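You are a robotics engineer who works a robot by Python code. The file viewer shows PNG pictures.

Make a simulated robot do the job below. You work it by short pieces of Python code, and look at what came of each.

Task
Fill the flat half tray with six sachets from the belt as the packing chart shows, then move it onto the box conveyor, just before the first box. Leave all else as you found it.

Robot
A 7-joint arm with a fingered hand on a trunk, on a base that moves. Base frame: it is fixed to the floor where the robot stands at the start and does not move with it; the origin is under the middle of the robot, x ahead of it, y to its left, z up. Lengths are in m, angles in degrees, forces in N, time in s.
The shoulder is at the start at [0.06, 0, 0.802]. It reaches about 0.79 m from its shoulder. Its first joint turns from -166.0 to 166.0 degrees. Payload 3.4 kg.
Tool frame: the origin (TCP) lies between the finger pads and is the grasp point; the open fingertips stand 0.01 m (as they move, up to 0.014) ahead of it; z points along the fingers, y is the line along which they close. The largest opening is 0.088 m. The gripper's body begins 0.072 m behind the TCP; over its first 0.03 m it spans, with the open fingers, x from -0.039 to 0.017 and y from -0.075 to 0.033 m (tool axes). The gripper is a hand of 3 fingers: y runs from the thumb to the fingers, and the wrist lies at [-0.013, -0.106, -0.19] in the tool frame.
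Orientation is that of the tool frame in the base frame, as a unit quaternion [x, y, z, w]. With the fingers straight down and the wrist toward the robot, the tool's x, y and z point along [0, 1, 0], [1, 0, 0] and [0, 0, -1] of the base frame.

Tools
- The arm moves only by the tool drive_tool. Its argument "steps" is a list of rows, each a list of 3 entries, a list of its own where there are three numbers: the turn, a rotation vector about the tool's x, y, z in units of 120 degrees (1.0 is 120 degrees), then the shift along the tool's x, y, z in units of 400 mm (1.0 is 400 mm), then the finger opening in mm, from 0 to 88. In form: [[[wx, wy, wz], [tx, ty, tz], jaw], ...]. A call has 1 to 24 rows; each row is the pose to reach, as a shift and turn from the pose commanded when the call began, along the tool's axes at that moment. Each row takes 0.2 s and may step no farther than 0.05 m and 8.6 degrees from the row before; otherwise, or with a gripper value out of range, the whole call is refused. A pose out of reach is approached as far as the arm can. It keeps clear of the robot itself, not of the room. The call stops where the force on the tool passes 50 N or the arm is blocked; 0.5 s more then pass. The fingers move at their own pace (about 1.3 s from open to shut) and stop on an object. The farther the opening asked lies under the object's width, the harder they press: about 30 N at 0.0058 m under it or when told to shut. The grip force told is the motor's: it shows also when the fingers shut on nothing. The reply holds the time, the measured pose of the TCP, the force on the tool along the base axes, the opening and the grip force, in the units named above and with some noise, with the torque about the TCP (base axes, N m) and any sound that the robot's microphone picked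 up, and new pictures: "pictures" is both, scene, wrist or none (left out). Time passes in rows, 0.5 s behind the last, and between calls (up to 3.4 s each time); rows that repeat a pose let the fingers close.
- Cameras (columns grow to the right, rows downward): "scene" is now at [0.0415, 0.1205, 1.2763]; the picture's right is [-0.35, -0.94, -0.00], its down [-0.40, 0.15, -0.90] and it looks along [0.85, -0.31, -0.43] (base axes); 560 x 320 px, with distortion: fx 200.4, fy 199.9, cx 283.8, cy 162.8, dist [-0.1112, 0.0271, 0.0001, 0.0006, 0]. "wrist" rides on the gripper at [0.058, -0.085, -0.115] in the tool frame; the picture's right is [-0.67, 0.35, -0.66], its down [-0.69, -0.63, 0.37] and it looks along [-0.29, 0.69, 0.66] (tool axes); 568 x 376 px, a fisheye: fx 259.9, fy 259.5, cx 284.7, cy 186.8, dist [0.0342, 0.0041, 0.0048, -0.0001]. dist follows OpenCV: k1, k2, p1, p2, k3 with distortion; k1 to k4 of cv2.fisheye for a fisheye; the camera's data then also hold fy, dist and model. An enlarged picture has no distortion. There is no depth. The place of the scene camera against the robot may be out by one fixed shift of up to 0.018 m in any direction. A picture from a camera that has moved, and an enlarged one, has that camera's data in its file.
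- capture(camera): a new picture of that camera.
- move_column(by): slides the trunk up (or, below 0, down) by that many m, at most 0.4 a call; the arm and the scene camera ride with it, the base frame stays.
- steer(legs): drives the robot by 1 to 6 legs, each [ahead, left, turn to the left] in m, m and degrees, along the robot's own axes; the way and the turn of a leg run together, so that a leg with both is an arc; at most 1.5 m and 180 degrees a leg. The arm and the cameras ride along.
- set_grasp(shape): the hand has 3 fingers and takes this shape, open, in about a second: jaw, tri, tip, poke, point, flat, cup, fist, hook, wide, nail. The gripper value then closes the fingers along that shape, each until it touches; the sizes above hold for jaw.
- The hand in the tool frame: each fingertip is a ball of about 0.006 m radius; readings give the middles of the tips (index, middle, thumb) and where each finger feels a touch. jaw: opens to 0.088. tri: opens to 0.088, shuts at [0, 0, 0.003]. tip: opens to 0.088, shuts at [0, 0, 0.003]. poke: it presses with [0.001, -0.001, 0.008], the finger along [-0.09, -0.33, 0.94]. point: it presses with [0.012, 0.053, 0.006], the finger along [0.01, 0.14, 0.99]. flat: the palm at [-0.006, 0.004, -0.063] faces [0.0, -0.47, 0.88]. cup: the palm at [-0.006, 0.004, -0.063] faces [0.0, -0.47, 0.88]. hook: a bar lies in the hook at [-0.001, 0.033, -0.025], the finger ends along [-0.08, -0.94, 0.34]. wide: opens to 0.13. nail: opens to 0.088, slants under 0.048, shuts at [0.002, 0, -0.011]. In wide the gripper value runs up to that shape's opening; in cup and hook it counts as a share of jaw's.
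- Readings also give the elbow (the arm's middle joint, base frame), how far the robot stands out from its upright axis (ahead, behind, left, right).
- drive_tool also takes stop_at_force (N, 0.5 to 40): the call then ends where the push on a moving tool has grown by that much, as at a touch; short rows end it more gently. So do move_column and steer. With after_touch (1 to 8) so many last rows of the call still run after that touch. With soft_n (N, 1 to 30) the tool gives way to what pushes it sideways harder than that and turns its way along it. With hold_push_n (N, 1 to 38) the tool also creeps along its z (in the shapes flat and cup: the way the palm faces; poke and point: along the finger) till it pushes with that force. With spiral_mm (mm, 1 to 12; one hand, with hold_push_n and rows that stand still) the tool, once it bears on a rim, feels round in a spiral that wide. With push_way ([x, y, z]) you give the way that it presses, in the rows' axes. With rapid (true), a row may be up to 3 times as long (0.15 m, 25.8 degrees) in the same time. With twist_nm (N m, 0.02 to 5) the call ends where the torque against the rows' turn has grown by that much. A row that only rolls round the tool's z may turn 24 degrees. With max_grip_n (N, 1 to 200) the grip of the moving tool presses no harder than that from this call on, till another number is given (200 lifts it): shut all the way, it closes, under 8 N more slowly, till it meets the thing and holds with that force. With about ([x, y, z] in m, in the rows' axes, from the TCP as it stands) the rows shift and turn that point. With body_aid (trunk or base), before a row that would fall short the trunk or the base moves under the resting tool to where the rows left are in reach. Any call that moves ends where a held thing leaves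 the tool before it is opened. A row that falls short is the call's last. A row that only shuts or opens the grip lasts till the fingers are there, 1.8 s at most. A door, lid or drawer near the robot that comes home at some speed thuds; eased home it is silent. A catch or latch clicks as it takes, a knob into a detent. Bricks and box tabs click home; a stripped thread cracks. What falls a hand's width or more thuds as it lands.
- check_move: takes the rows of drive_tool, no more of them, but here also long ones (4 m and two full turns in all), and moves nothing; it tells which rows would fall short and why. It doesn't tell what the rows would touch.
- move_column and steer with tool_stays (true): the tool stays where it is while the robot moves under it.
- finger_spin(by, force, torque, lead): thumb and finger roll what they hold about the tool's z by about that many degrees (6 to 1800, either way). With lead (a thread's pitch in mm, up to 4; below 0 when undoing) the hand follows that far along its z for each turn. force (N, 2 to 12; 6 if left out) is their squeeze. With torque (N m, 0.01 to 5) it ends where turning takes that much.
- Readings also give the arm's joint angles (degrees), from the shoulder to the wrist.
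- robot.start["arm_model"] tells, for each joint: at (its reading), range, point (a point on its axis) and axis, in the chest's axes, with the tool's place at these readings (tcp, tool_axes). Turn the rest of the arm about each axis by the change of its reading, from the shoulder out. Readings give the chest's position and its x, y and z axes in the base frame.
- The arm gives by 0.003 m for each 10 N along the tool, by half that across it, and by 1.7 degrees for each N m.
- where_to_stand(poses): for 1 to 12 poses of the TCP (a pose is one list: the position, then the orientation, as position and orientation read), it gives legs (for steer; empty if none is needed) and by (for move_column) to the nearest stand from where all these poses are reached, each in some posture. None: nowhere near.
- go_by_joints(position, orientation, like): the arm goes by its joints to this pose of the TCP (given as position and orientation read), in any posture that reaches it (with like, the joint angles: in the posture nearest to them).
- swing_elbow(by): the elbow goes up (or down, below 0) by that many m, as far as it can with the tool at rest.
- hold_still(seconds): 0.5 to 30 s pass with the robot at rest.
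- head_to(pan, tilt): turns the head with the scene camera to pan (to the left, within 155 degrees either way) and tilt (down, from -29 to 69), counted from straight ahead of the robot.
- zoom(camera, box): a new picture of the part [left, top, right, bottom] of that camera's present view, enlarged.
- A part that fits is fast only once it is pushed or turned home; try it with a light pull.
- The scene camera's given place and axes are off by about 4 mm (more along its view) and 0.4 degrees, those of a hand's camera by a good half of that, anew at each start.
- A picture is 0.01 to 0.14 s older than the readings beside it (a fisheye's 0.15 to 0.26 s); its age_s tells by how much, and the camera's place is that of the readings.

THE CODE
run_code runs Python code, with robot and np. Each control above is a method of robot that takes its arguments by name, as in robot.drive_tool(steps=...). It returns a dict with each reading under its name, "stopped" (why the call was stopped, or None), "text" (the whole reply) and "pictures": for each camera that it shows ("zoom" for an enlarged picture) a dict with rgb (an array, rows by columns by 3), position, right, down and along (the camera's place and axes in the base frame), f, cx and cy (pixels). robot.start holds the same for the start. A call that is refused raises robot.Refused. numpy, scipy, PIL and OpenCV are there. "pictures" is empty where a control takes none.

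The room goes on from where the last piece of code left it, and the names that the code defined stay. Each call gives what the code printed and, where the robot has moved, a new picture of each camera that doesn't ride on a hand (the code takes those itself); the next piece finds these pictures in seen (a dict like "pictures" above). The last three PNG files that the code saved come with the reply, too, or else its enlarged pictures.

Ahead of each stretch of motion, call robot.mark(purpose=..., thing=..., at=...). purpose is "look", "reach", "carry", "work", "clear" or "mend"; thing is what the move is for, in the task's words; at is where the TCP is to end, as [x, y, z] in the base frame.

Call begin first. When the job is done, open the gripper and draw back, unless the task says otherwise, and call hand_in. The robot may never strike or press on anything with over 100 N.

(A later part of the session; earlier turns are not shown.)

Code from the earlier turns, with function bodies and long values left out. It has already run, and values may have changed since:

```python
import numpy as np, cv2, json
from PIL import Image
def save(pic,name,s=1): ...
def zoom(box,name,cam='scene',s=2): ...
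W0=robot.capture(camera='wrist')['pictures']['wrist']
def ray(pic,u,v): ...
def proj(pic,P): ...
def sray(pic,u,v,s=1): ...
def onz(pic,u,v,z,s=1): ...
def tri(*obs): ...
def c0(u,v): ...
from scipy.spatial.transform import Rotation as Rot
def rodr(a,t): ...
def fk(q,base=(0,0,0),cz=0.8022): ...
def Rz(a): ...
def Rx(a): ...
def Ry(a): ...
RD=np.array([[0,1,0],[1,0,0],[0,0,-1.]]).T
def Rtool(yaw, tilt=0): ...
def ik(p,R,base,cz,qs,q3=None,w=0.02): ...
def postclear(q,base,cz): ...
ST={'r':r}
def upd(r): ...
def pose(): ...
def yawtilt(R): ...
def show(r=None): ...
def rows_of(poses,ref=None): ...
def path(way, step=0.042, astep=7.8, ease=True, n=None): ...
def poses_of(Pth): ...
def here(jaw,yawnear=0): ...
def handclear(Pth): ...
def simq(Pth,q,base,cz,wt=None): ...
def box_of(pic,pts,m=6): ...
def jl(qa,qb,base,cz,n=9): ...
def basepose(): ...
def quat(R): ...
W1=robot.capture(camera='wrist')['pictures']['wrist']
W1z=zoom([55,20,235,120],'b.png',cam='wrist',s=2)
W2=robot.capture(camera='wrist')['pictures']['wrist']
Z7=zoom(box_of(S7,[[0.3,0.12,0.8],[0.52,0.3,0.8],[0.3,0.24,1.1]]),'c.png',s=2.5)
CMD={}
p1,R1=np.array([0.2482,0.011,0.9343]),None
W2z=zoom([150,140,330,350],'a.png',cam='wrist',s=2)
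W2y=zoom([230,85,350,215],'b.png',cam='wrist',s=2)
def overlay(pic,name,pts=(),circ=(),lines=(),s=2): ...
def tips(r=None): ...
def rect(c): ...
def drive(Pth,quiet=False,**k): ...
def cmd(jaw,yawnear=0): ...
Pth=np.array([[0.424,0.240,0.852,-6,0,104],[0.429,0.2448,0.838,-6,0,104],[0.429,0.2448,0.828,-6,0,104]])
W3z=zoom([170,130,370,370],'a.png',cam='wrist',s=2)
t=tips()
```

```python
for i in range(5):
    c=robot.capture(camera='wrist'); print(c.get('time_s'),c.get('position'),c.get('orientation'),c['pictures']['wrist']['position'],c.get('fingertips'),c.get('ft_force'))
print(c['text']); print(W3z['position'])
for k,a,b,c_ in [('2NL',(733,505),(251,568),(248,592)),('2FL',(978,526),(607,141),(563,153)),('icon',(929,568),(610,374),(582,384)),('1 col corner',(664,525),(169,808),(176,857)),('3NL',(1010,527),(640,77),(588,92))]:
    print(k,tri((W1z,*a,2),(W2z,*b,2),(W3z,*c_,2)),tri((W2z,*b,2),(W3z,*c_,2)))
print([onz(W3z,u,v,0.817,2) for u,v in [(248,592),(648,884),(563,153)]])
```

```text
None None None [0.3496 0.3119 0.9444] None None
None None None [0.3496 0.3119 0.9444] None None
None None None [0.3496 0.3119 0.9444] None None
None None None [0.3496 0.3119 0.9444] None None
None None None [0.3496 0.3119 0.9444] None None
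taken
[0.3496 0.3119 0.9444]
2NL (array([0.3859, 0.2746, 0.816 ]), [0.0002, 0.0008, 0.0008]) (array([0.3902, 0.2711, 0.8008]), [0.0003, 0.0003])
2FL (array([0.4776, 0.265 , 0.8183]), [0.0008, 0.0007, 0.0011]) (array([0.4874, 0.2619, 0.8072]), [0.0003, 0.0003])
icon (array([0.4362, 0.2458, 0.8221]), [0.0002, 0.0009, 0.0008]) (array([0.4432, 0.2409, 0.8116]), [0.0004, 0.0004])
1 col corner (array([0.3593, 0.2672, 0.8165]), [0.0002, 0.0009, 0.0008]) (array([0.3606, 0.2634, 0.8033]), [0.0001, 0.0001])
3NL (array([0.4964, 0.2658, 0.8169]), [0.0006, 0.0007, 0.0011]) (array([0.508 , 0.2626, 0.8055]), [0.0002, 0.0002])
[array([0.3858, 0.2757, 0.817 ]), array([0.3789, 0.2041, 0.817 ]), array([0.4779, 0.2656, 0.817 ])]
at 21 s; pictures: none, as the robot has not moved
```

```python
def camR(pic): return np.array([pic['right'],pic['down'],pic['along']]).T
recs=[(W0,[0.2315,-0.2491,0.9208],Rot.from_quat([0.707,0.707,0,0.001]).as_matrix())]
Rc0=recs[0][2].T@camR(W0); tc0=recs[0][2].T@(W0['position']-recs[0][1]); print(Rc0.T,tc0)
def tool_from_cam(pic):
    R=camR(pic)@Rc0.T; return pic['position']-R@tc0,R
for nm,pic in [('W1',W1),('W1z',W1z),('W2',W2),('W2z',W2z),('W2y',W2y),('W3z',W3z)]:
    p,R=tool_from_cam(pic); print(nm,p,np.round(yawtilt(R),2),pic['age_s'])
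print(ST['r']['text'])
bA,cz=basepose(); print(fk(np.array(ST['r']['joint angles']),bA,cz)[0])
```

```text
[[-0.6717  0.3467 -0.6547]
 [-0.684  -0.6299  0.3681]
 [-0.2848  0.695   0.6602]] [ 0.0577 -0.0852 -0.1141]
W1 [0.2486 0.0112 0.9353] [10.17  0.08 -0.02] 0.233
W1z [0.2486 0.0112 0.9353] [10.17  0.08 -0.02] 0.233
W2 [0.4175 0.2351 0.8635] [-6.05 -0.56 -0.18] 0.239
W2z [0.4175 0.2351 0.8635] [-6.05 -0.56 -0.18] 0.239
W2y [0.4175 0.2351 0.8635] [-6.05 -0.56 -0.18] 0.239
W3z [0.4275 0.2449 0.8301] [-6.08 -0.32 -0.36] 0.245
time_s: 20.7
position: [0.426, 0.2436, 0.8292]
orientation: [0.744, 0.668, -0.002, -0.002]
ft_force: [0.3, -0.4, 0.0]
ft_torque: [-0.02, 0.02, 0.0]
gripper_width: 0.1067
grasp_force: 0.2
shape: wide
fingertips: [[0.0052, 0.057, -0.0034], [-0.0089, 0.0581, -0.0017], [-0.0007, -0.0581, -0.0018]]
joint angles: [-66.5, 42.1, -16.5, 70.9, -26.6, 52.9, 75.5]
elbow: [0.1357, 0.0077, 1.1031]
joints allow a turn about the tool's z of: [30.0, -130.0]
trunk travel left (down, up): [-0.404, 0.186]
robot x, y, heading: [-0.0151, -0.1735, 0.1]
stands out: [0.513, 0.248, 0.504, 0.262]
chest position: [-0.015, -0.1716, 0.9318]
chest axes: [[1.0, 0.0015, 0.0004], [-0.0015, 1.0, -0.0014], [-0.0004, 0.0014, 1.0]]
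head pan, tilt: [25.1, 49.9]
[0.4282 0.243  0.8306]
at 21 s; pictures: none, as the robot has not moved
```

```python
CMD['p']=np.array([0.4270,0.2450,0.8300])
Pth=np.array([[0.429,0.2462,0.825,-6,0,104]]+[[0.429,0.2462,z,-6,0,104] for z in (0.821,0.819,0.817,0.8155,0.814,0.8125,0.811,0.8095,0.808)])
r=drive(Pth,stop_at_force=2.0)
print(r['text'])
W4z=zoom([170,130,370,370],'a.png',cam='wrist',s=2); print(tool_from_cam(W4z)[0])
```

```text
t 22.9 stopped stopped in row 8: the force on the tool changed by as much as was asked; the commanded pose now lies on the row's line, as far along as the tool got p [0.4286 0.246  0.8147] yaw/tilt/roll [-6.2  0.1 -0.2] F [-0.2, -0.1, 0.8] T [0.0, -0.11, -0.03] w 0.106 g 0.1
  q [-66.6, 43.8, -16.6, 71.1, -26.9, 51.4, 76.6] elbow [0.1349, 0.0124, 1.0984] base [-0.0151, -0.1735, 0.1] chest [-0.015, -0.1716, 0.9318] tips [[0.0052, 0.057, -0.0034], [-0.0086, 0.0577, -0.001], [-0.0007, -0.0581, -0.0018]]
   {'touch': [None, [-0.0083, 0.0614, 0.0048], None], "joints allow a turn about the tool's z of": [30.0, -130.0], 'stopped in row 8': "the force on the tool changed by as much as was asked; the commanded pose now lies on the row's line, as far along as the tool got"}
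  err [-0.4 -0.2  6.7]
time_s: 22.9
position: [0.4286, 0.246, 0.8147]
orientation: [0.744, 0.668, -0.001, -0.002]
ft_force: [-0.2, -0.1, 0.8]
ft_torque: [0.0, -0.11, -0.03]
gripper_width: 0.106
grasp_force: 0.1
shape: wide
fingertips: [[0.0052, 0.057, -0.0034], [-0.0086, 0.0577, -0.001], [-0.0007, -0.0581, -0.0018]]
touch: [-, [-0.0083, 0.0614, 0.0048], -]
joint angles: [-66.6, 43.8, -16.6, 71.1, -26.9, 51.4, 76.6]
elbow: [0.1349, 0.0124, 1.0984]
joints allow a turn about the tool's z of: [30.0, -130.0]
trunk travel left (down, up): [-0.405, 0.185]
robot x, y, heading: [-0.0151, -0.1735, 0.1]
stands out: [0.514, 0.248, 0.506, 0.262]
chest position: [-0.015, -0.1716, 0.9318]
chest axes: [[1.0, 0.0015, 0.0004], [-0.0015, 1.0, -0.0013], [-0.0004, 0.0013, 1.0]]
head pan, tilt: [25.1, 49.9]
stopped in row 8: the force on the tool changed by as much as was asked; the commanded pose now lies on the row's line, as far along as the tool got
[0.4292 0.2462 0.8154]
at 23 s; pictures: scene, a.png
```

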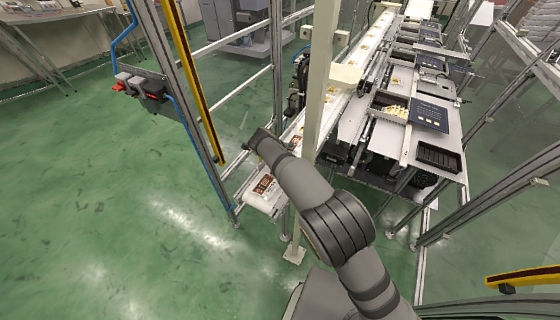

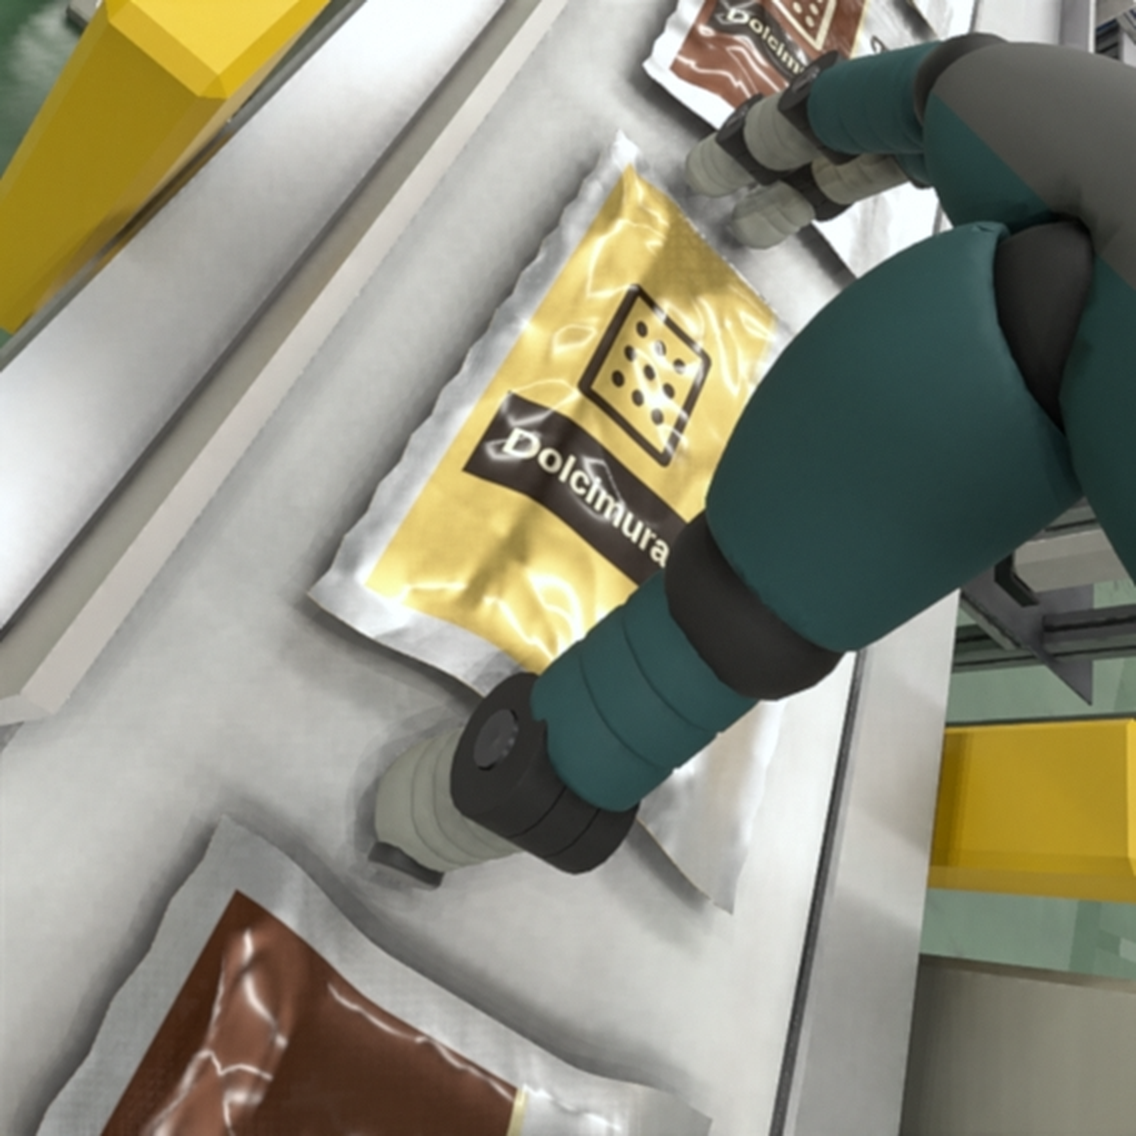

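```python
p=CMD['p'].copy(); CMD['R']=Rtool(-6)
Pth=np.array([[p[0],p[1],p[2]+0.0022,-6,0,96],[p[0],p[1],p[2]+0.0022,-6,0,70]])
r=drive(Pth,max_grip_n=5)
W5z=zoom([170,130,370,370],'a.png',cam='wrist',s=2); print(tool_from_cam(W5z)[0])
```

```text
t 24.3 stopped None p [0.4283 0.2464 0.8204] yaw/tilt/roll [-6.3  0.   0. ] F [-0.1, 0.6, 4.8] T [-0.03, -0.16, -0.03] w 0.0859 g 5.4
  q [-66.6, 43.6, -16.6, 70.7, -26.9, 51.8, 76.5] elbow [0.137, 0.0109, 1.0994] base [-0.0151, -0.1735, 0.1] chest [-0.0153, -0.1719, 0.9318] tips [[0.0046, 0.0486, 0.0038], [-0.0092, 0.0503, 0.0035], [-0.0003, -0.0501, 0.0008]]
   {'touch': [[0.0051, 0.044, 0.0035], [-0.0087, 0.0539, 0.0093], [0.0001, -0.0457, 0.0038]], "joints allow a turn about the tool's z of": [30.0, -130.0]}
  err [-0.3  0.4  3.5]
[0.4285 0.2475 0.8183]
at 24 s; pictures: scene, a.png
```

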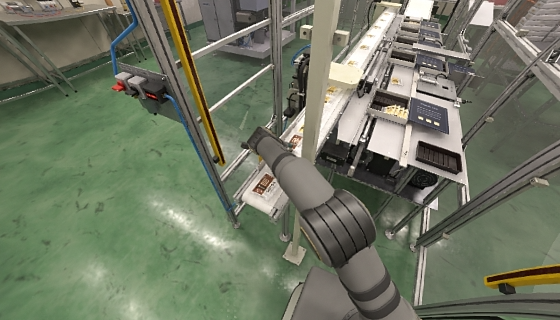

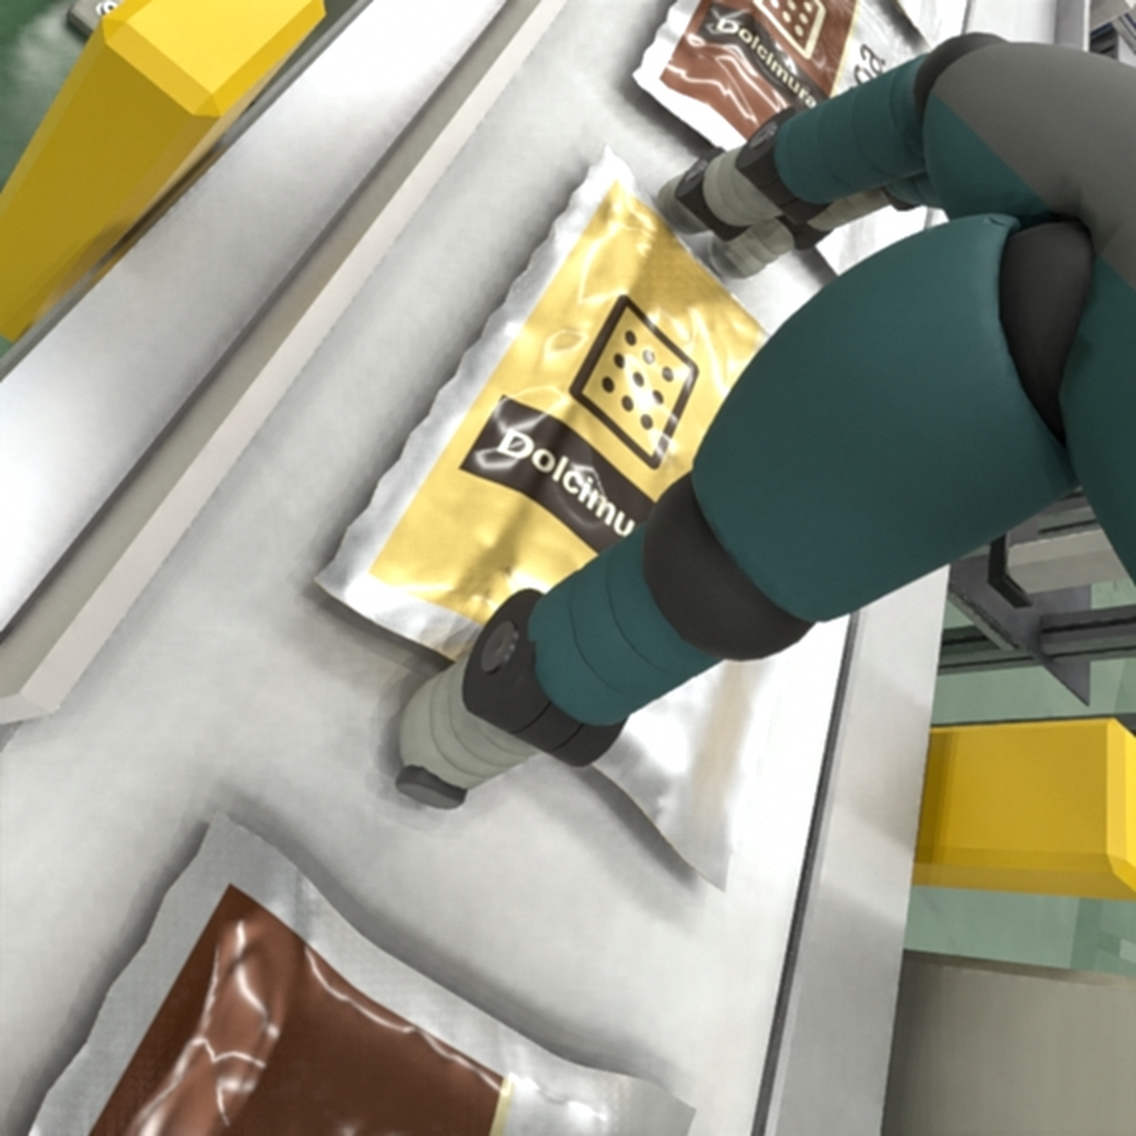

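```python
robot.mark(purpose="carry",thing="butter sachet (1)",at=[0.76,-0.41,0.80])
p=CMD['p'].copy()
Pth=np.array([[p[0]+dx,p[1],p[2]+dz,-6,0,70] for dx,dz in ((0,0.005),(0,0.014),(-0.002,0.03),(-0.008,0.05))])
r=drive(Pth)
W6z=zoom([170,130,370,370],'a.png',cam='wrist',s=2); print(tool_from_cam(W6z)[0])
```

```text
t 25.5 stopped stopped in row 4: the held thing left the tool; the commanded pose is now the measured one p [0.4266 0.2449 0.8397] yaw/tilt/roll [-6.2 -0.3 -0.2] F [1.2, 0.7, 0.2] T [-0.02, 0.02, -0.04] w 0.0767 g 0.0
  q [-66.3, 41.7, -16.2, 69.7, -26.3, 54.4, 74.6] elbow [0.1341, 0.0027, 1.1047] base [-0.0151, -0.1734, 0.1] chest [-0.015, -0.1716, 0.9318] tips [[0.0045, 0.039, 0.0048], [-0.0094, 0.0419, 0.0046], [-0.0002, -0.0417, 0.0033]]
   {"joints allow a turn about the tool's z of": [30.0, -130.0], 'stopped in row 4': 'the held thing left the tool; the commanded pose is now the measured one'}
  err [  6.   -1.1 -27.2]
[0.4261 0.2451 0.8398]
at 26 s; pictures: scene, a.png
```

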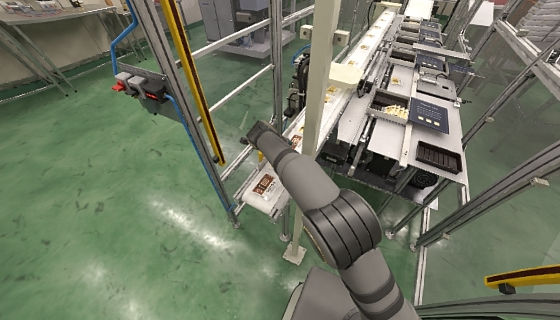

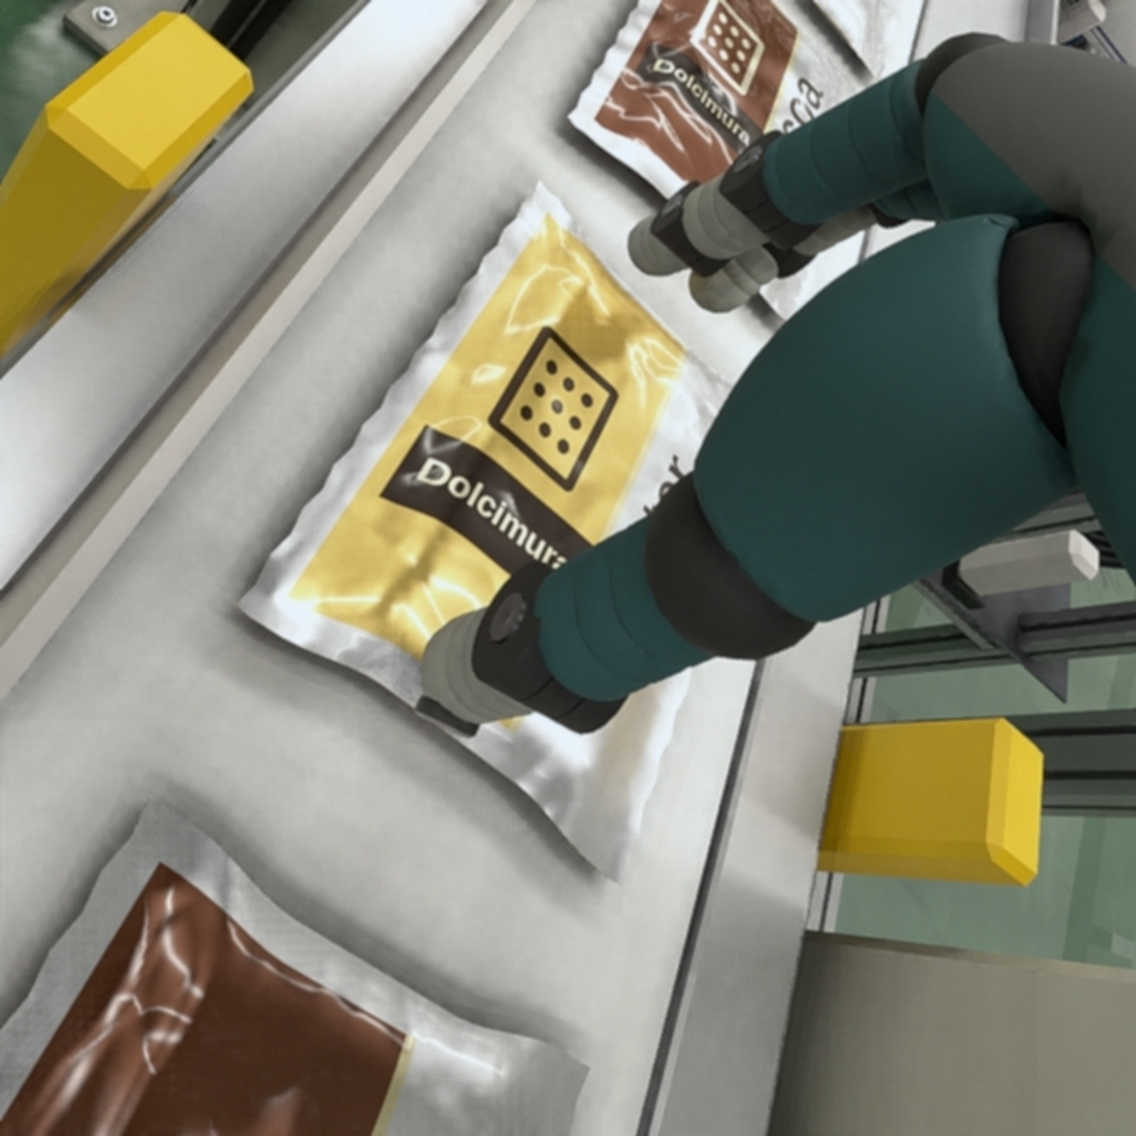

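```python
ROLL={'a':-2.2}
def Rtool(yaw,tilt=0,roll=None):
    return Rz(yaw)@RD@Ry(tilt)@Rx(ROLL['a'] if roll is None else roll)
def sach3(pic,NL,FL,NR=None,z=0.8165,s=2):
    a=onz(pic,*NL,z,s); b=onz(pic,*FL,z,s); e=(b-a); L=np.linalg.norm(e); e/=L; n=np.array([-e[1],e[0],0])
    out=[((a+b)/2-0.0365*n).round(4),np.degrees(np.arctan2(e[1],e[0])).round(1),L.round(4)]
    if NR is not None:
        c=onz(pic,*NR,z,s); w=a-c; out+=[((b+c)/2).round(4),np.degrees(np.arctan2(-w[0],w[1])).round(1),np.linalg.norm(w).round(4)]
    return out
print(sach3(W6z,(239,605),(540,180),(622,885)))
print(sach3(W4z,(306,597),(621,129),(733,914)))
print(sach3(W5z,(313,581),(608,145),(725,892)))
```

```text
[array([0.4277, 0.2321, 0.8165]), np.float64(-5.8), np.float64(0.0921), array([0.4277, 0.2321, 0.8165]), np.float64(-5.8), np.float64(0.073)]
[array([0.4286, 0.2335, 0.8165]), np.float64(-6.5), np.float64(0.0939), array([0.4292, 0.2333, 0.8165]), np.float64(-5.5), np.float64(0.0731)]
[array([0.4284, 0.2342, 0.8165]), np.float64(-6.5), np.float64(0.0892), array([0.4289, 0.2343, 0.8165]), np.float64(-5.7), np.float64(0.0727)]
at 26 s; pictures: none, as the robot has not moved
```

```python
robot.mark(purpose="mend",thing="butter sachet (1)",at=[0.4294,0.245,0.817])
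CMD['p'],CMD['R']=tool_from_cam(W6z)[0],Rtool(-6.1,0,0)
g=[0.4294,0.245]
Pth=np.array([[0.428,0.245,0.839,-6,0,104],[*g,0.834,-6,0,104],[*g,0.828,-6,0,104],[*g,0.822,-6,0,104],[*g,0.8185,-6,0,104],[*g,0.817,-6,0,104],[*g,0.817,-6,0,104],[*g,0.817,-6,0,70]])
r=drive(Pth,max_grip_n=6)
W7z=zoom([170,130,370,370],'a.png',cam='wrist',s=2); p,R=tool_from_cam(W7z); print(p,np.round(yawtilt(R),1))
def contacts(r=None):
    r=r or ST['r']
    for n,t,c in zip(('index','middle','thumb'),r['fingertips'],r.get('touch') or [None]*3):
        print('  ',n,t,c,None if c is None else ((np.array(c)-t)*1000).round(1))
contacts()
```

```text
t 28.0 stopped None p [0.4304 0.2463 0.818 ] yaw/tilt/roll [-6.2 -0.1  1.9] F [-0.9, 1.0, 3.4] T [0.04, 0.1, -0.01] w 0.0859 g 5.8
  q [-68.0, 43.6, -17.9, 71.9, -28.8, 50.7, 78.5] elbow [0.1318, 0.0143, 1.0995] base [-0.0151, -0.1735, 0.1] chest [-0.0153, -0.1718, 0.9319] tips [[0.0051, 0.0445, 0.0044], [-0.0096, 0.0496, 0.0029], [-0.0003, -0.052, -0.0002]]
   {'mean force': [-0.21, 0.13, 1.73], 'touch': [[0.0047, 0.0406, 0.0047], None, [-0.0002, -0.048, 0.0014]], "joints allow a turn about the tool's z of": [40.0, -130.0]}
  err [1.  1.3 1. ]
[0.4311 0.2463 0.8192] [-6.1 -0.3  1.9]
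   index [0.0051, 0.0445, 0.0044] [0.0047, 0.0406, 0.0047] [-0.4 -3.9  0.3]
   middle [-0.0096, 0.0496, 0.0029] None None
   thumb [-0.0003, -0.052, -0.0002] [-0.0002, -0.048, 0.0014] [0.1 4.  1.6]
at 28 s; pictures: scene, a.png
```

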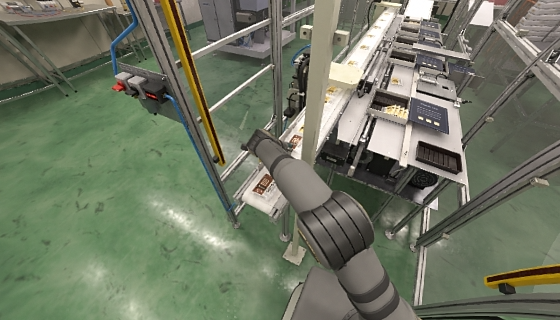

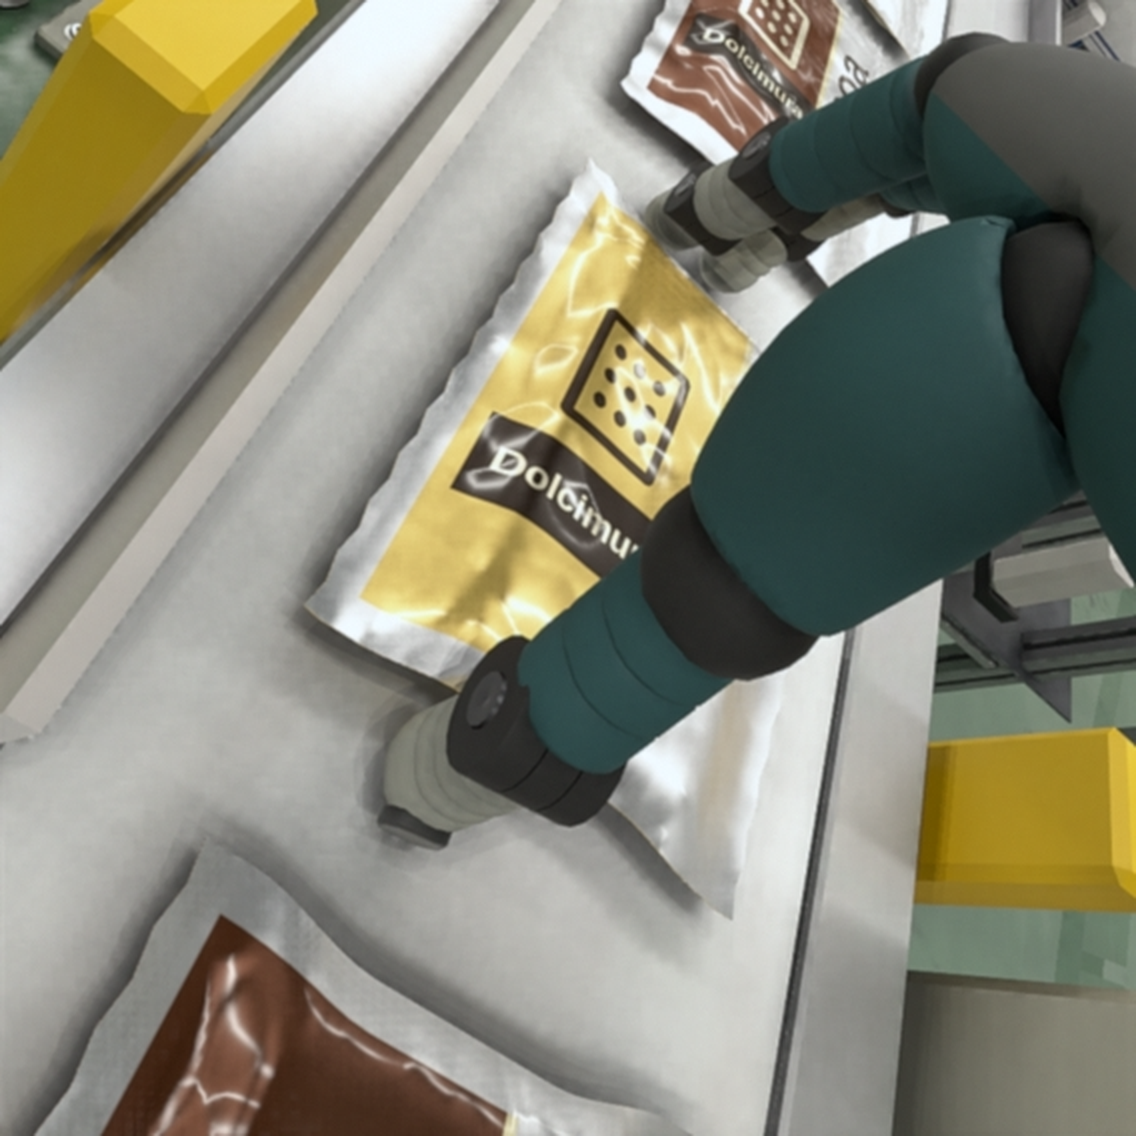

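```python
ROLL['a']=-3.3
g=[0.4284,0.2445]
Pth=np.array([[*g,0.817,-6,0,97],[*g,0.8162,-6,0,97],[*g,0.8157,-6,0,97],[*g,0.8157,-6,0,97]])
r=drive(Pth); contacts()
Pth=np.array([[*g,0.8157,-6,0,70]])
r=drive(Pth,max_grip_n=8); contacts()
W8z=zoom([170,130,370,370],'a.png',cam='wrist',s=2); p,R=tool_from_cam(W8z); print(p,np.round(yawtilt(R),1))
```

```text
t 29.4 stopped None p [0.4291 0.2446 0.8147] yaw/tilt/roll [-6.2 -0.2  2.9] F [0.6, -0.4, 0.3] T [0.01, 0.0, 0.0] w 0.103 g 0.1
  q [-69.2, 43.2, -18.8, 73.5, -30.0, 49.6, 80.3] elbow [0.1287, 0.0117, 1.1008] base [-0.0151, -0.1735, 0.1] chest [-0.015, -0.1716, 0.9318] tips [[0.0047, 0.0505, 0.0018], [-0.0086, 0.0536, 0.0017], [-0.0001, -0.0623, -0.0055]]
   {"joints allow a turn about the tool's z of": [40.0, -130.0]}
  err [ 0.7  0.1 -1. ]
   index [0.0047, 0.0505, 0.0018] None None
   middle [-0.0086, 0.0536, 0.0017] None None
   thumb [-0.0001, -0.0623, -0.0055] None None
t 30.6 stopped None p [0.4303 0.2451 0.8171] yaw/tilt/roll [-6.2  0.1  2.8] F [-0.6, 0.2, 2.9] T [0.01, 0.08, 0.03] w 0.1089 g 4.5
  q [-69.1, 43.1, -18.7, 73.4, -29.8, 49.8, 80.1] elbow [0.1278, 0.016, 1.1007] base [-0.0151, -0.1735, 0.1] chest [-0.0152, -0.1717, 0.9318] tips [[0.0051, 0.045, 0.0042], [-0.0088, 0.0504, 0.0018], [0.0001, -0.0561, -0.0024]]
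   {'mean force': [-0.44, 0.17, 2.45], 'touch': [[0.0047, 0.04, 0.003], None, [-0.0005, -0.0503, -0.0016]], "joints allow a turn about the tool's z of": [40.0, -130.0]}
  err [1.9 0.6 1.4]
   index [0.0051, 0.045, 0.0042] [0.0047, 0.04, 0.003] [-0.4 -5.  -1.2]
   middle [-0.0088, 0.0504, 0.0018] None None
   thumb [0.0001, -0.0561, -0.0024] [-0.0005, -0.0503, -0.0016] [-0.6  5.8  0.8]
[0.429  0.2448 0.8173] [-6.1 -0.2  2.8]
at 31 s; pictures: scene, a.png
```

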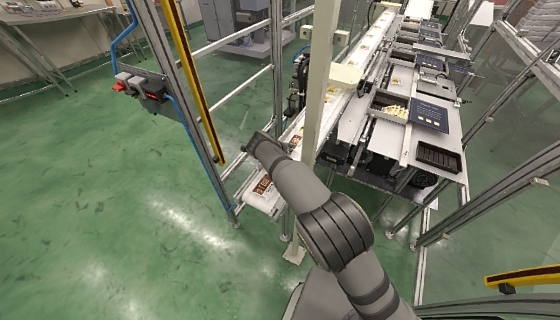

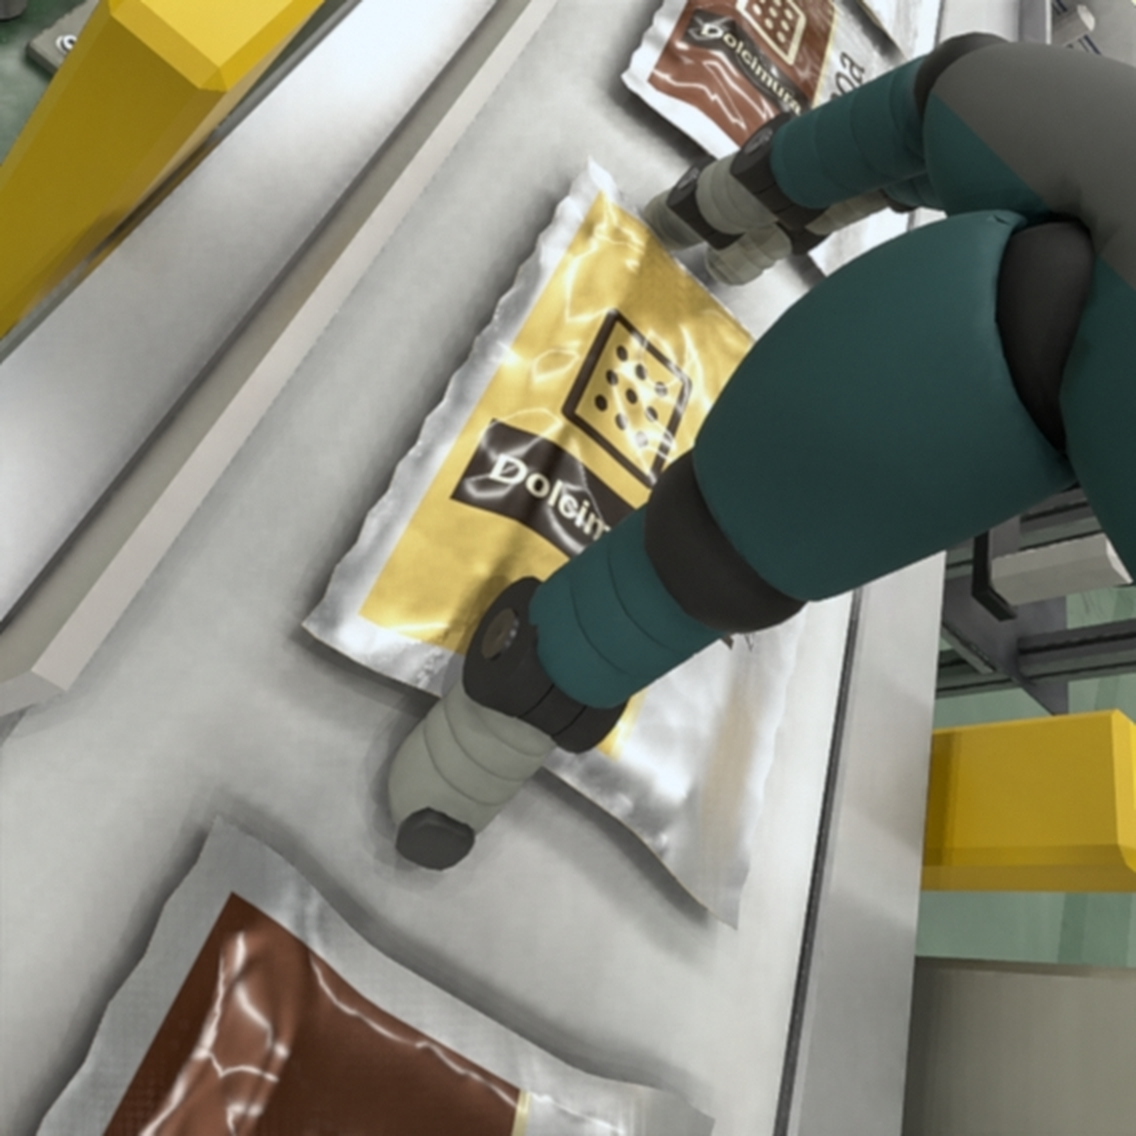

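```python
Pth=np.array([[*g,z,-6,0,70] for z in (0.817,0.819,0.822,0.826)])
r=drive(Pth); contacts()
W9z=zoom([170,130,370,370],'a.png',cam='wrist',s=2); p,R=tool_from_cam(W9z); print(p,np.round(yawtilt(R),1))
```

```text
t 32.0 stopped None p [0.4293 0.244  0.828 ] yaw/tilt/roll [-6.2 -0.   2.9] F [0.0, 0.6, 3.9] T [0.02, 0.11, -0.04] w 0.0706 g 7.8
  q [-69.0, 42.1, -18.6, 73.0, -29.7, 50.9, 79.3] elbow [0.1249, 0.0104, 1.1041] base [-0.0151, -0.1735, 0.1] chest [-0.0151, -0.1718, 0.9318] tips [[0.0046, 0.0351, 0.0024], [-0.0086, 0.0375, 0.0034], [-0.0007, -0.0462, 0.0032]]
   {'touch': [[0.0065, 0.0352, -0.0098], None, [-0.0006, -0.0424, 0.0066]], "joints allow a turn about the tool's z of": [40.0, -130.0]}
  err [ 0.9 -0.5  2. ]
   index [0.0046, 0.0351, 0.0024] [0.0065, 0.0352, -0.0098] [  1.9   0.1 -12.2]
   middle [-0.0086, 0.0375, 0.0034] None None
   thumb [-0.0007, -0.0462, 0.0032] [-0.0006, -0.0424, 0.0066] [0.1 3.8 3.4]
[0.4286 0.2454 0.8288] [-6.1 -0.1  2.8]
at 32 s; pictures: scene, a.png
```

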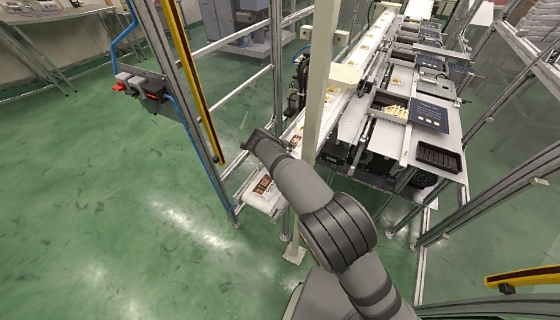

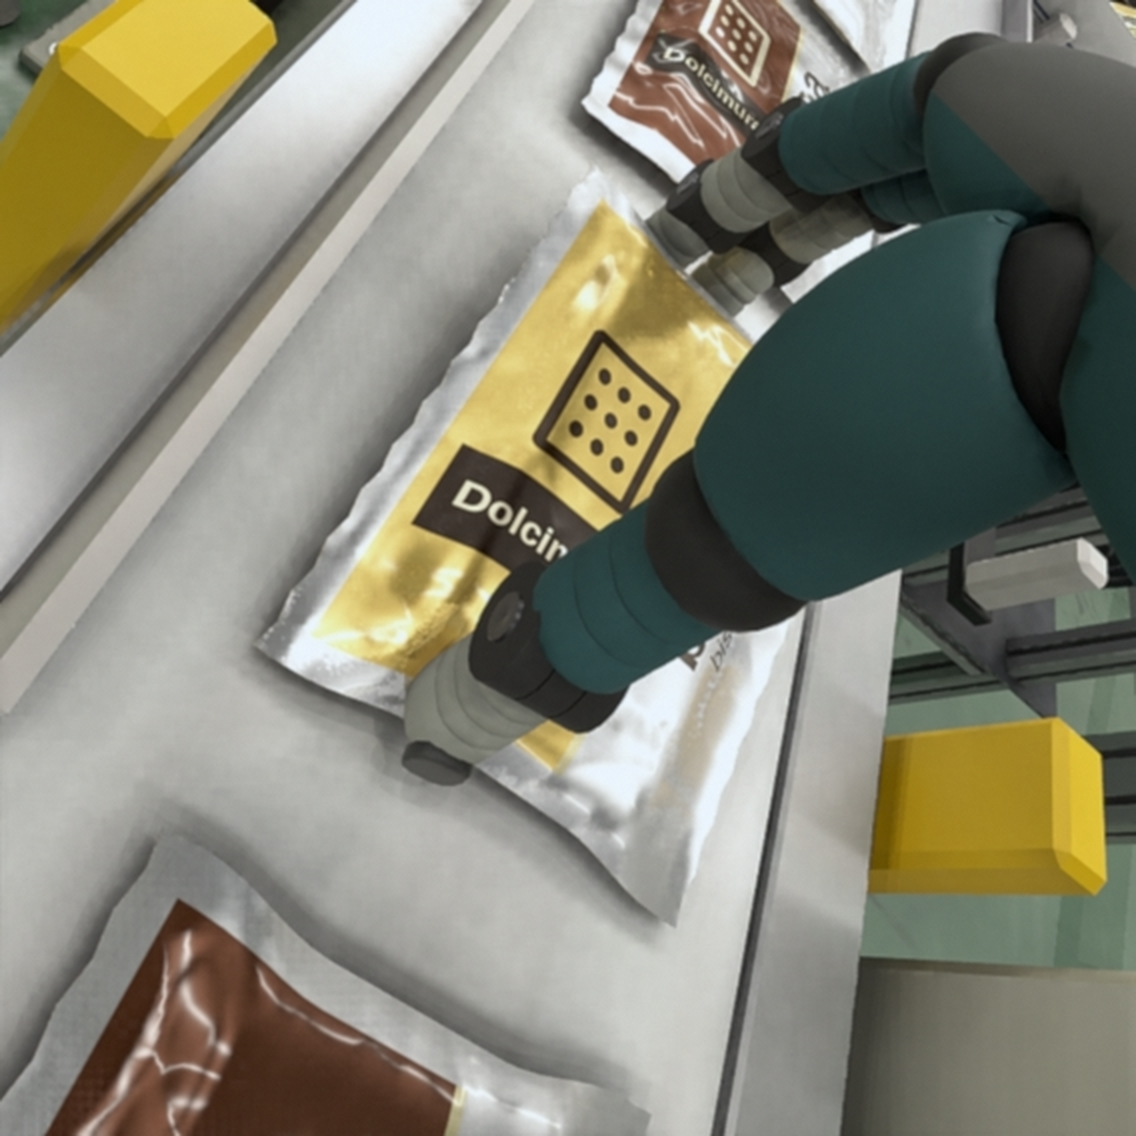

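```python
r=upd(robot.hold_still(seconds=1.0)); show(); contacts()
W10z=zoom([170,130,370,370],'a.png',cam='wrist',s=2)
W10y=zoom([270,140,350,220],'b.png',cam='wrist',s=2)
overlay(W10z,'a.png',circ=[(t,0.006) for t in tips()])
```

```text
t 33.0 stopped None p [0.4292 0.244  0.8278] yaw/tilt/roll [-6.2 -0.   2.8] F [0.6, 0.0, 3.0] T [0.01, 0.12, -0.08] w 0.0697 g 4.8
  q [-69.0, 42.1, -18.6, 73.0, -29.6, 50.9, 79.2] elbow [0.1249, 0.0104, 1.1041] base [-0.0151, -0.1735, 0.1] chest [-0.0152, -0.1717, 0.9318] tips [[0.0046, 0.0351, 0.0024], [-0.0092, 0.0378, 0.0041], [-0.0018, -0.0459, 0.0024]]
   {'mean force': [0.29, 0.42, 3.27], 'touch': [[0.0053, 0.0342, -0.0093], None, [0.0, -0.0432, 0.0058]]}
   index [0.0046, 0.0351, 0.0024] [0.0053, 0.0342, -0.0093] [  0.7  -0.9 -11.7]
   middle [-0.0092, 0.0378, 0.0041] None None
   thumb [-0.0018, -0.0459, 0.0024] [0.0, -0.0432, 0.0058] [1.8 2.7 3.4]
at 33 s; pictures: scene, b.png, a.png
```

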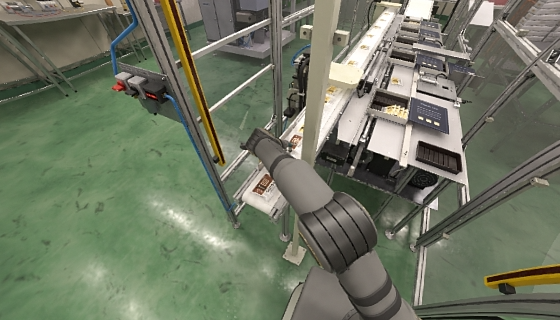

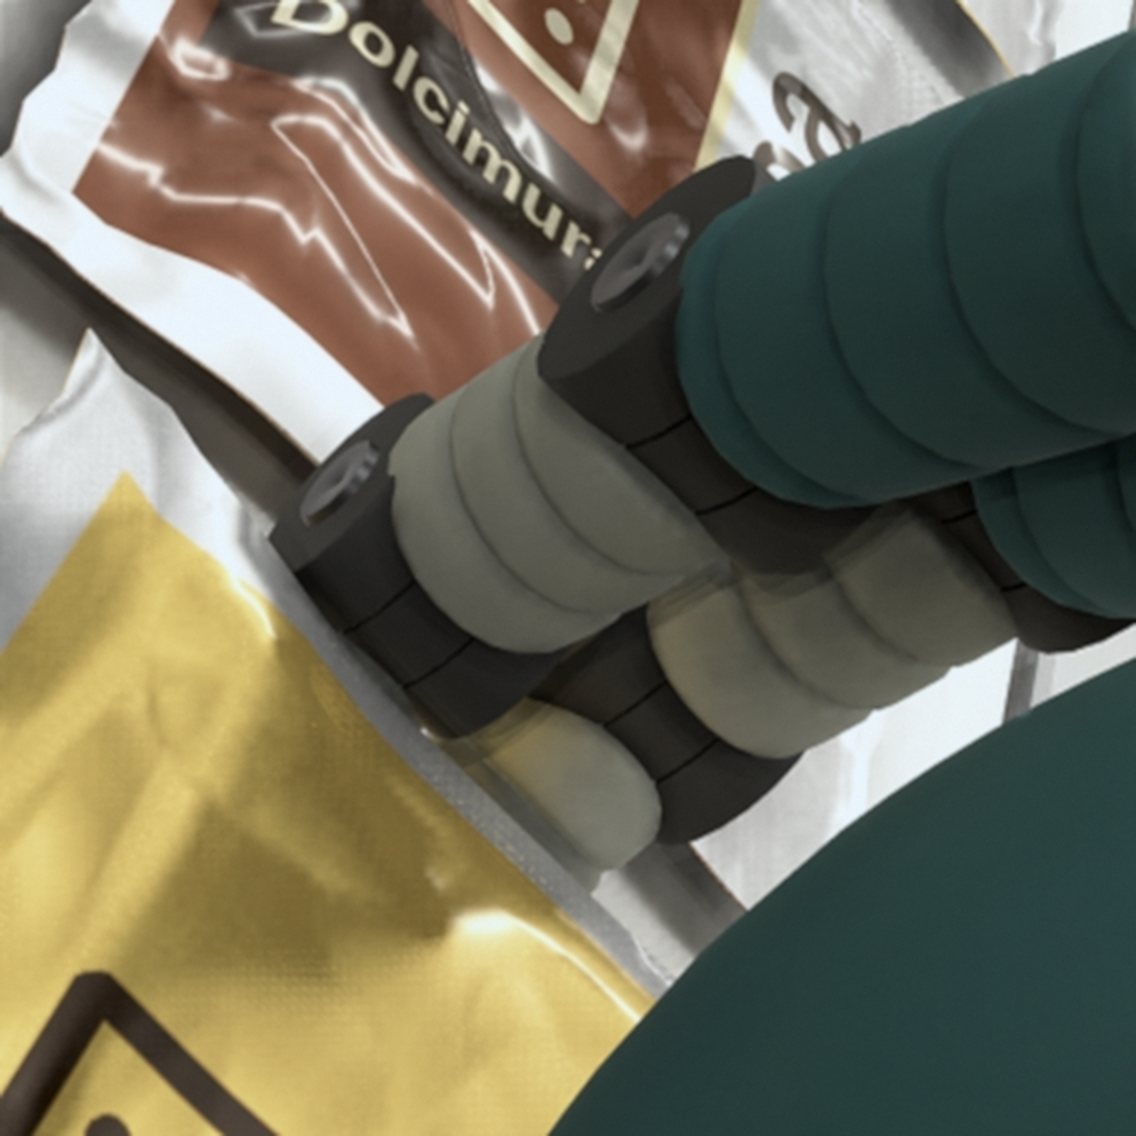

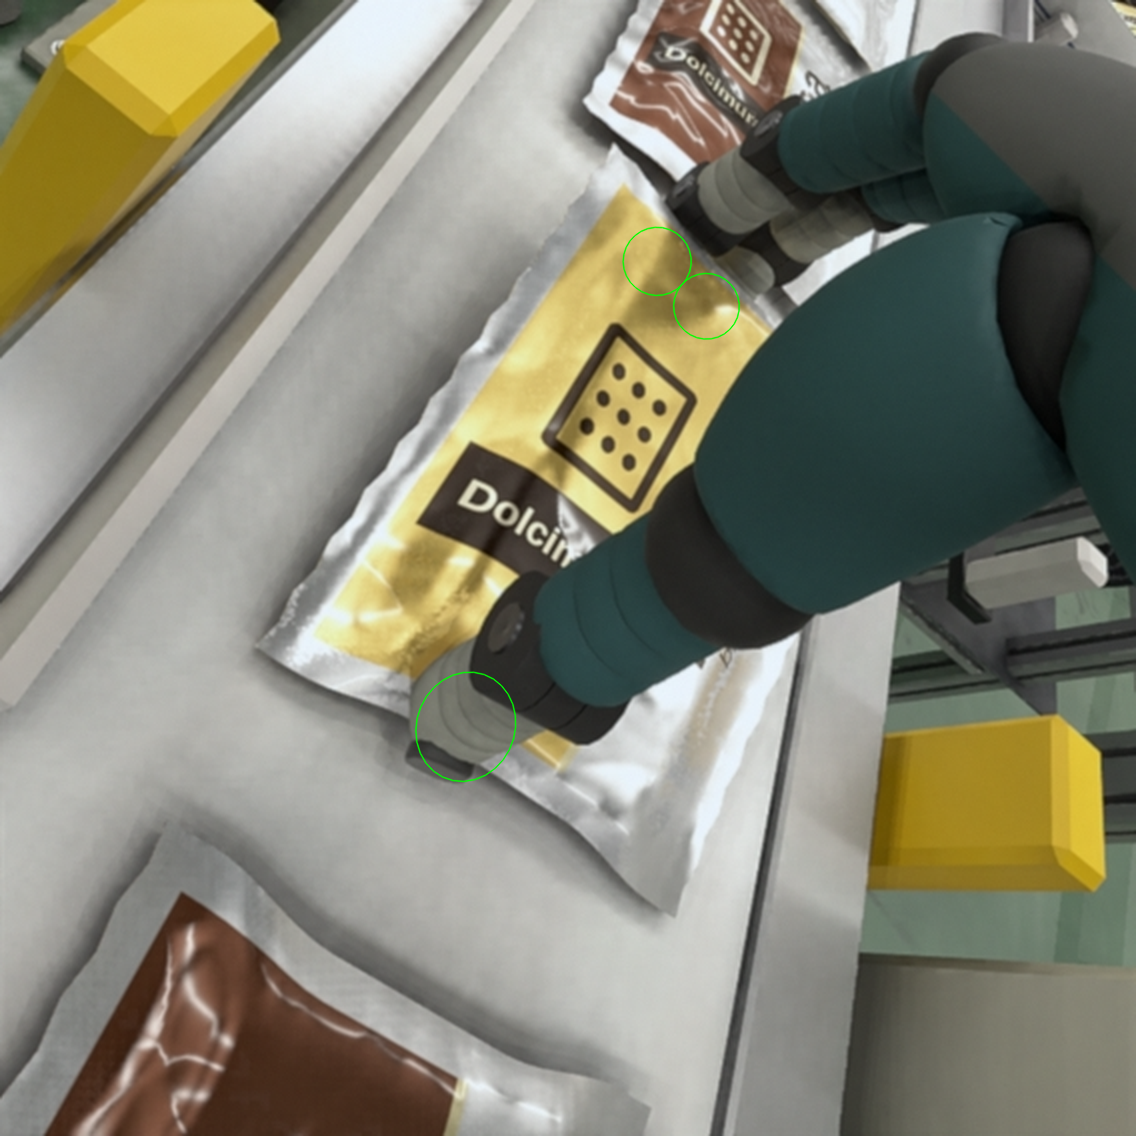

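```python
def tool_ray(pic,u,v,s=2):
    p,R=tool_from_cam(pic); o,d=sray(pic,u,v,s); return R.T@(o-p),R.T@d
def onx(pic,u,v,x,s=2):
    o,d=tool_ray(pic,u,v,s); return o+d*(x-o[0])/d[0]
for nm,pic,uv,tp in [('W6 .077',W6z,(505,615),(-0.0417,0.0033)),('W3 .104',W3z,(494,737),(-0.058,-0.002)),('W5',W5z,(500,647),(-0.0501,0.0008)),('W7',W7z,(484,700),(-0.052,0)),('W8',W8z,(500,633),(-0.056,-0.0024)),('W10',W10z,(505,625),(-0.046,0.0025))]:
    for x in (0.007,0.009):
        j=onx(pic,*uv,x); print(nm,x,j,'lean in',np.degrees(np.arctan2(tp[0]-j[1],tp[1]-j[2])).round(0),np.hypot(tp[0]-j[1],tp[1]-j[2]).round(4))
for nm,pic,a,b,tp in [('W6 .077',W6z,(668,218),(742,165),(0.039,0.0048)),('W3',W3z,(730,125),(800,83),(0.057,-0.0034)),('W7',W7z,(680,192),(757,143),(0.0445,0.0044))]:
    print(nm,onx(pic,*a,0.012),onx(pic,*b,0.014),tp)
for v in [(440,690),(455,660),(420,670)]: print(onx(W6z,*v,0))
print('thumb MCP',onx(W6z,700,570,0.008),'jaw open:',onx(W0,500,575,0.008,2), onx(W0,480,612,0.0,2))
```

```text
W6 .077 0.007 [ 0.007  -0.0387 -0.0129] lean in -10.0 0.0165
W6 .077 0.009 [ 0.009  -0.0405 -0.0169] lean in -3.0 0.0202
W3 .104 0.007 [ 0.007  -0.0532 -0.0225] lean in -13.0 0.0211
W3 .104 0.009 [ 0.009  -0.0545 -0.0261] lean in -8.0 0.0244
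W5 0.007 [ 0.007  -0.0429 -0.0153] lean in -24.0 0.0176
W5 0.009 [ 0.009  -0.0446 -0.0192] lean in -15.0 0.0207
W7 0.007 [ 0.007  -0.0491 -0.0173] lean in -9.0 0.0176
W7 0.009 [ 0.009  -0.0505 -0.0211] lean in -4.0 0.0212
W8 0.007 [ 0.007  -0.0411 -0.0138] lean in -53.0 0.0188
W8 0.009 [ 0.009  -0.0428 -0.0178] lean in -41.0 0.0202
W10 0.007 [ 0.007  -0.0401 -0.014 ] lean in -20.0 0.0175
W10 0.009 [ 0.009  -0.0419 -0.018 ] lean in -11.0 0.0209
W6 .077 [ 0.012   0.0292 -0.0117] [ 0.014   0.0279 -0.0304] (0.039, 0.0048)
W3 [ 0.012   0.0525 -0.0161] [ 0.014   0.0458 -0.0359] (0.057, -0.0034)
W7 [ 0.012   0.0366 -0.011 ] [ 0.014   0.0326 -0.0317] (0.0445, 0.0044)
[ 0.    -0.042  0.008]
[-0.     -0.0379  0.0081]
[ 0.     -0.0385  0.0165]
thumb MCP [ 0.008  -0.0393 -0.0461] jaw open: [ 0.008  -0.0439 -0.0182] [ 0.     -0.0482 -0.0022]
at 33 s; pictures: none, as the robot has not moved
```

```python
robot.mark(purpose="clear",thing="butter sachet (1)",at=[0.26,0.0,0.935])
Pth=np.array([[*g,0.825,-6,0,85],[*g,0.825,-6,0,102],[*g,0.825,-6,0,102],[*g,0.835,-6,0,102],[g[0]-0.004,g[1],0.855,-6,0,102]])
r=drive(Pth); contacts()
W11z=zoom([150,140,330,350],'a.png',cam='wrist',s=2)
ROLL['a']=0
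Pth=path([cmd(102),[0.40,0.24,0.88,-4,0,98],[0.33,0.24,0.895,2,0,92],[0.262,0.22,0.905,10,0,88],[0.235,0.13,0.92,20,0,88],[0.26,0.0,0.935,40,0,88]])
c=robot.check_move(steps=rows_of(poses_of(Pth),(CMD['p'],CMD['R']))); print(len(Pth),handclear(Pth),c['text'])
```

```text
t 35.6 stopped None p [0.4242 0.2458 0.8555] yaw/tilt/roll [-6.2 -0.1  3. ] F [0.0, -0.4, -0.7] T [-0.04, 0.0, 0.0] w 0.1028 g 0.0
  q [-69.4, 39.6, -18.3, 71.8, -29.4, 54.2, 77.4] elbow [0.1264, 0.0028, 1.1087] base [-0.0151, -0.1735, 0.1] chest [-0.015, -0.1716, 0.9318] tips [[0.0054, 0.0558, -0.0019], [-0.0084, 0.0567, -0.0011], [0.0004, -0.0568, -0.0033]]
   {"joints allow a turn about the tool's z of": [40.0, -130.0]}
  err [-0.2  1.3  0.5]
   index [0.0054, 0.0558, -0.0019] None None
   middle [-0.0084, 0.0567, -0.0011] None None
   thumb [0.0004, -0.0568, -0.0033] None None
11 0.036 every row is in reach
fingertips at the last pose, as now bent (base frame): [[0.302, 0.04, 0.937], [0.311, 0.03, 0.936], [0.218, -0.036, 0.938]]
at 36 s; pictures: scene, a.png
```

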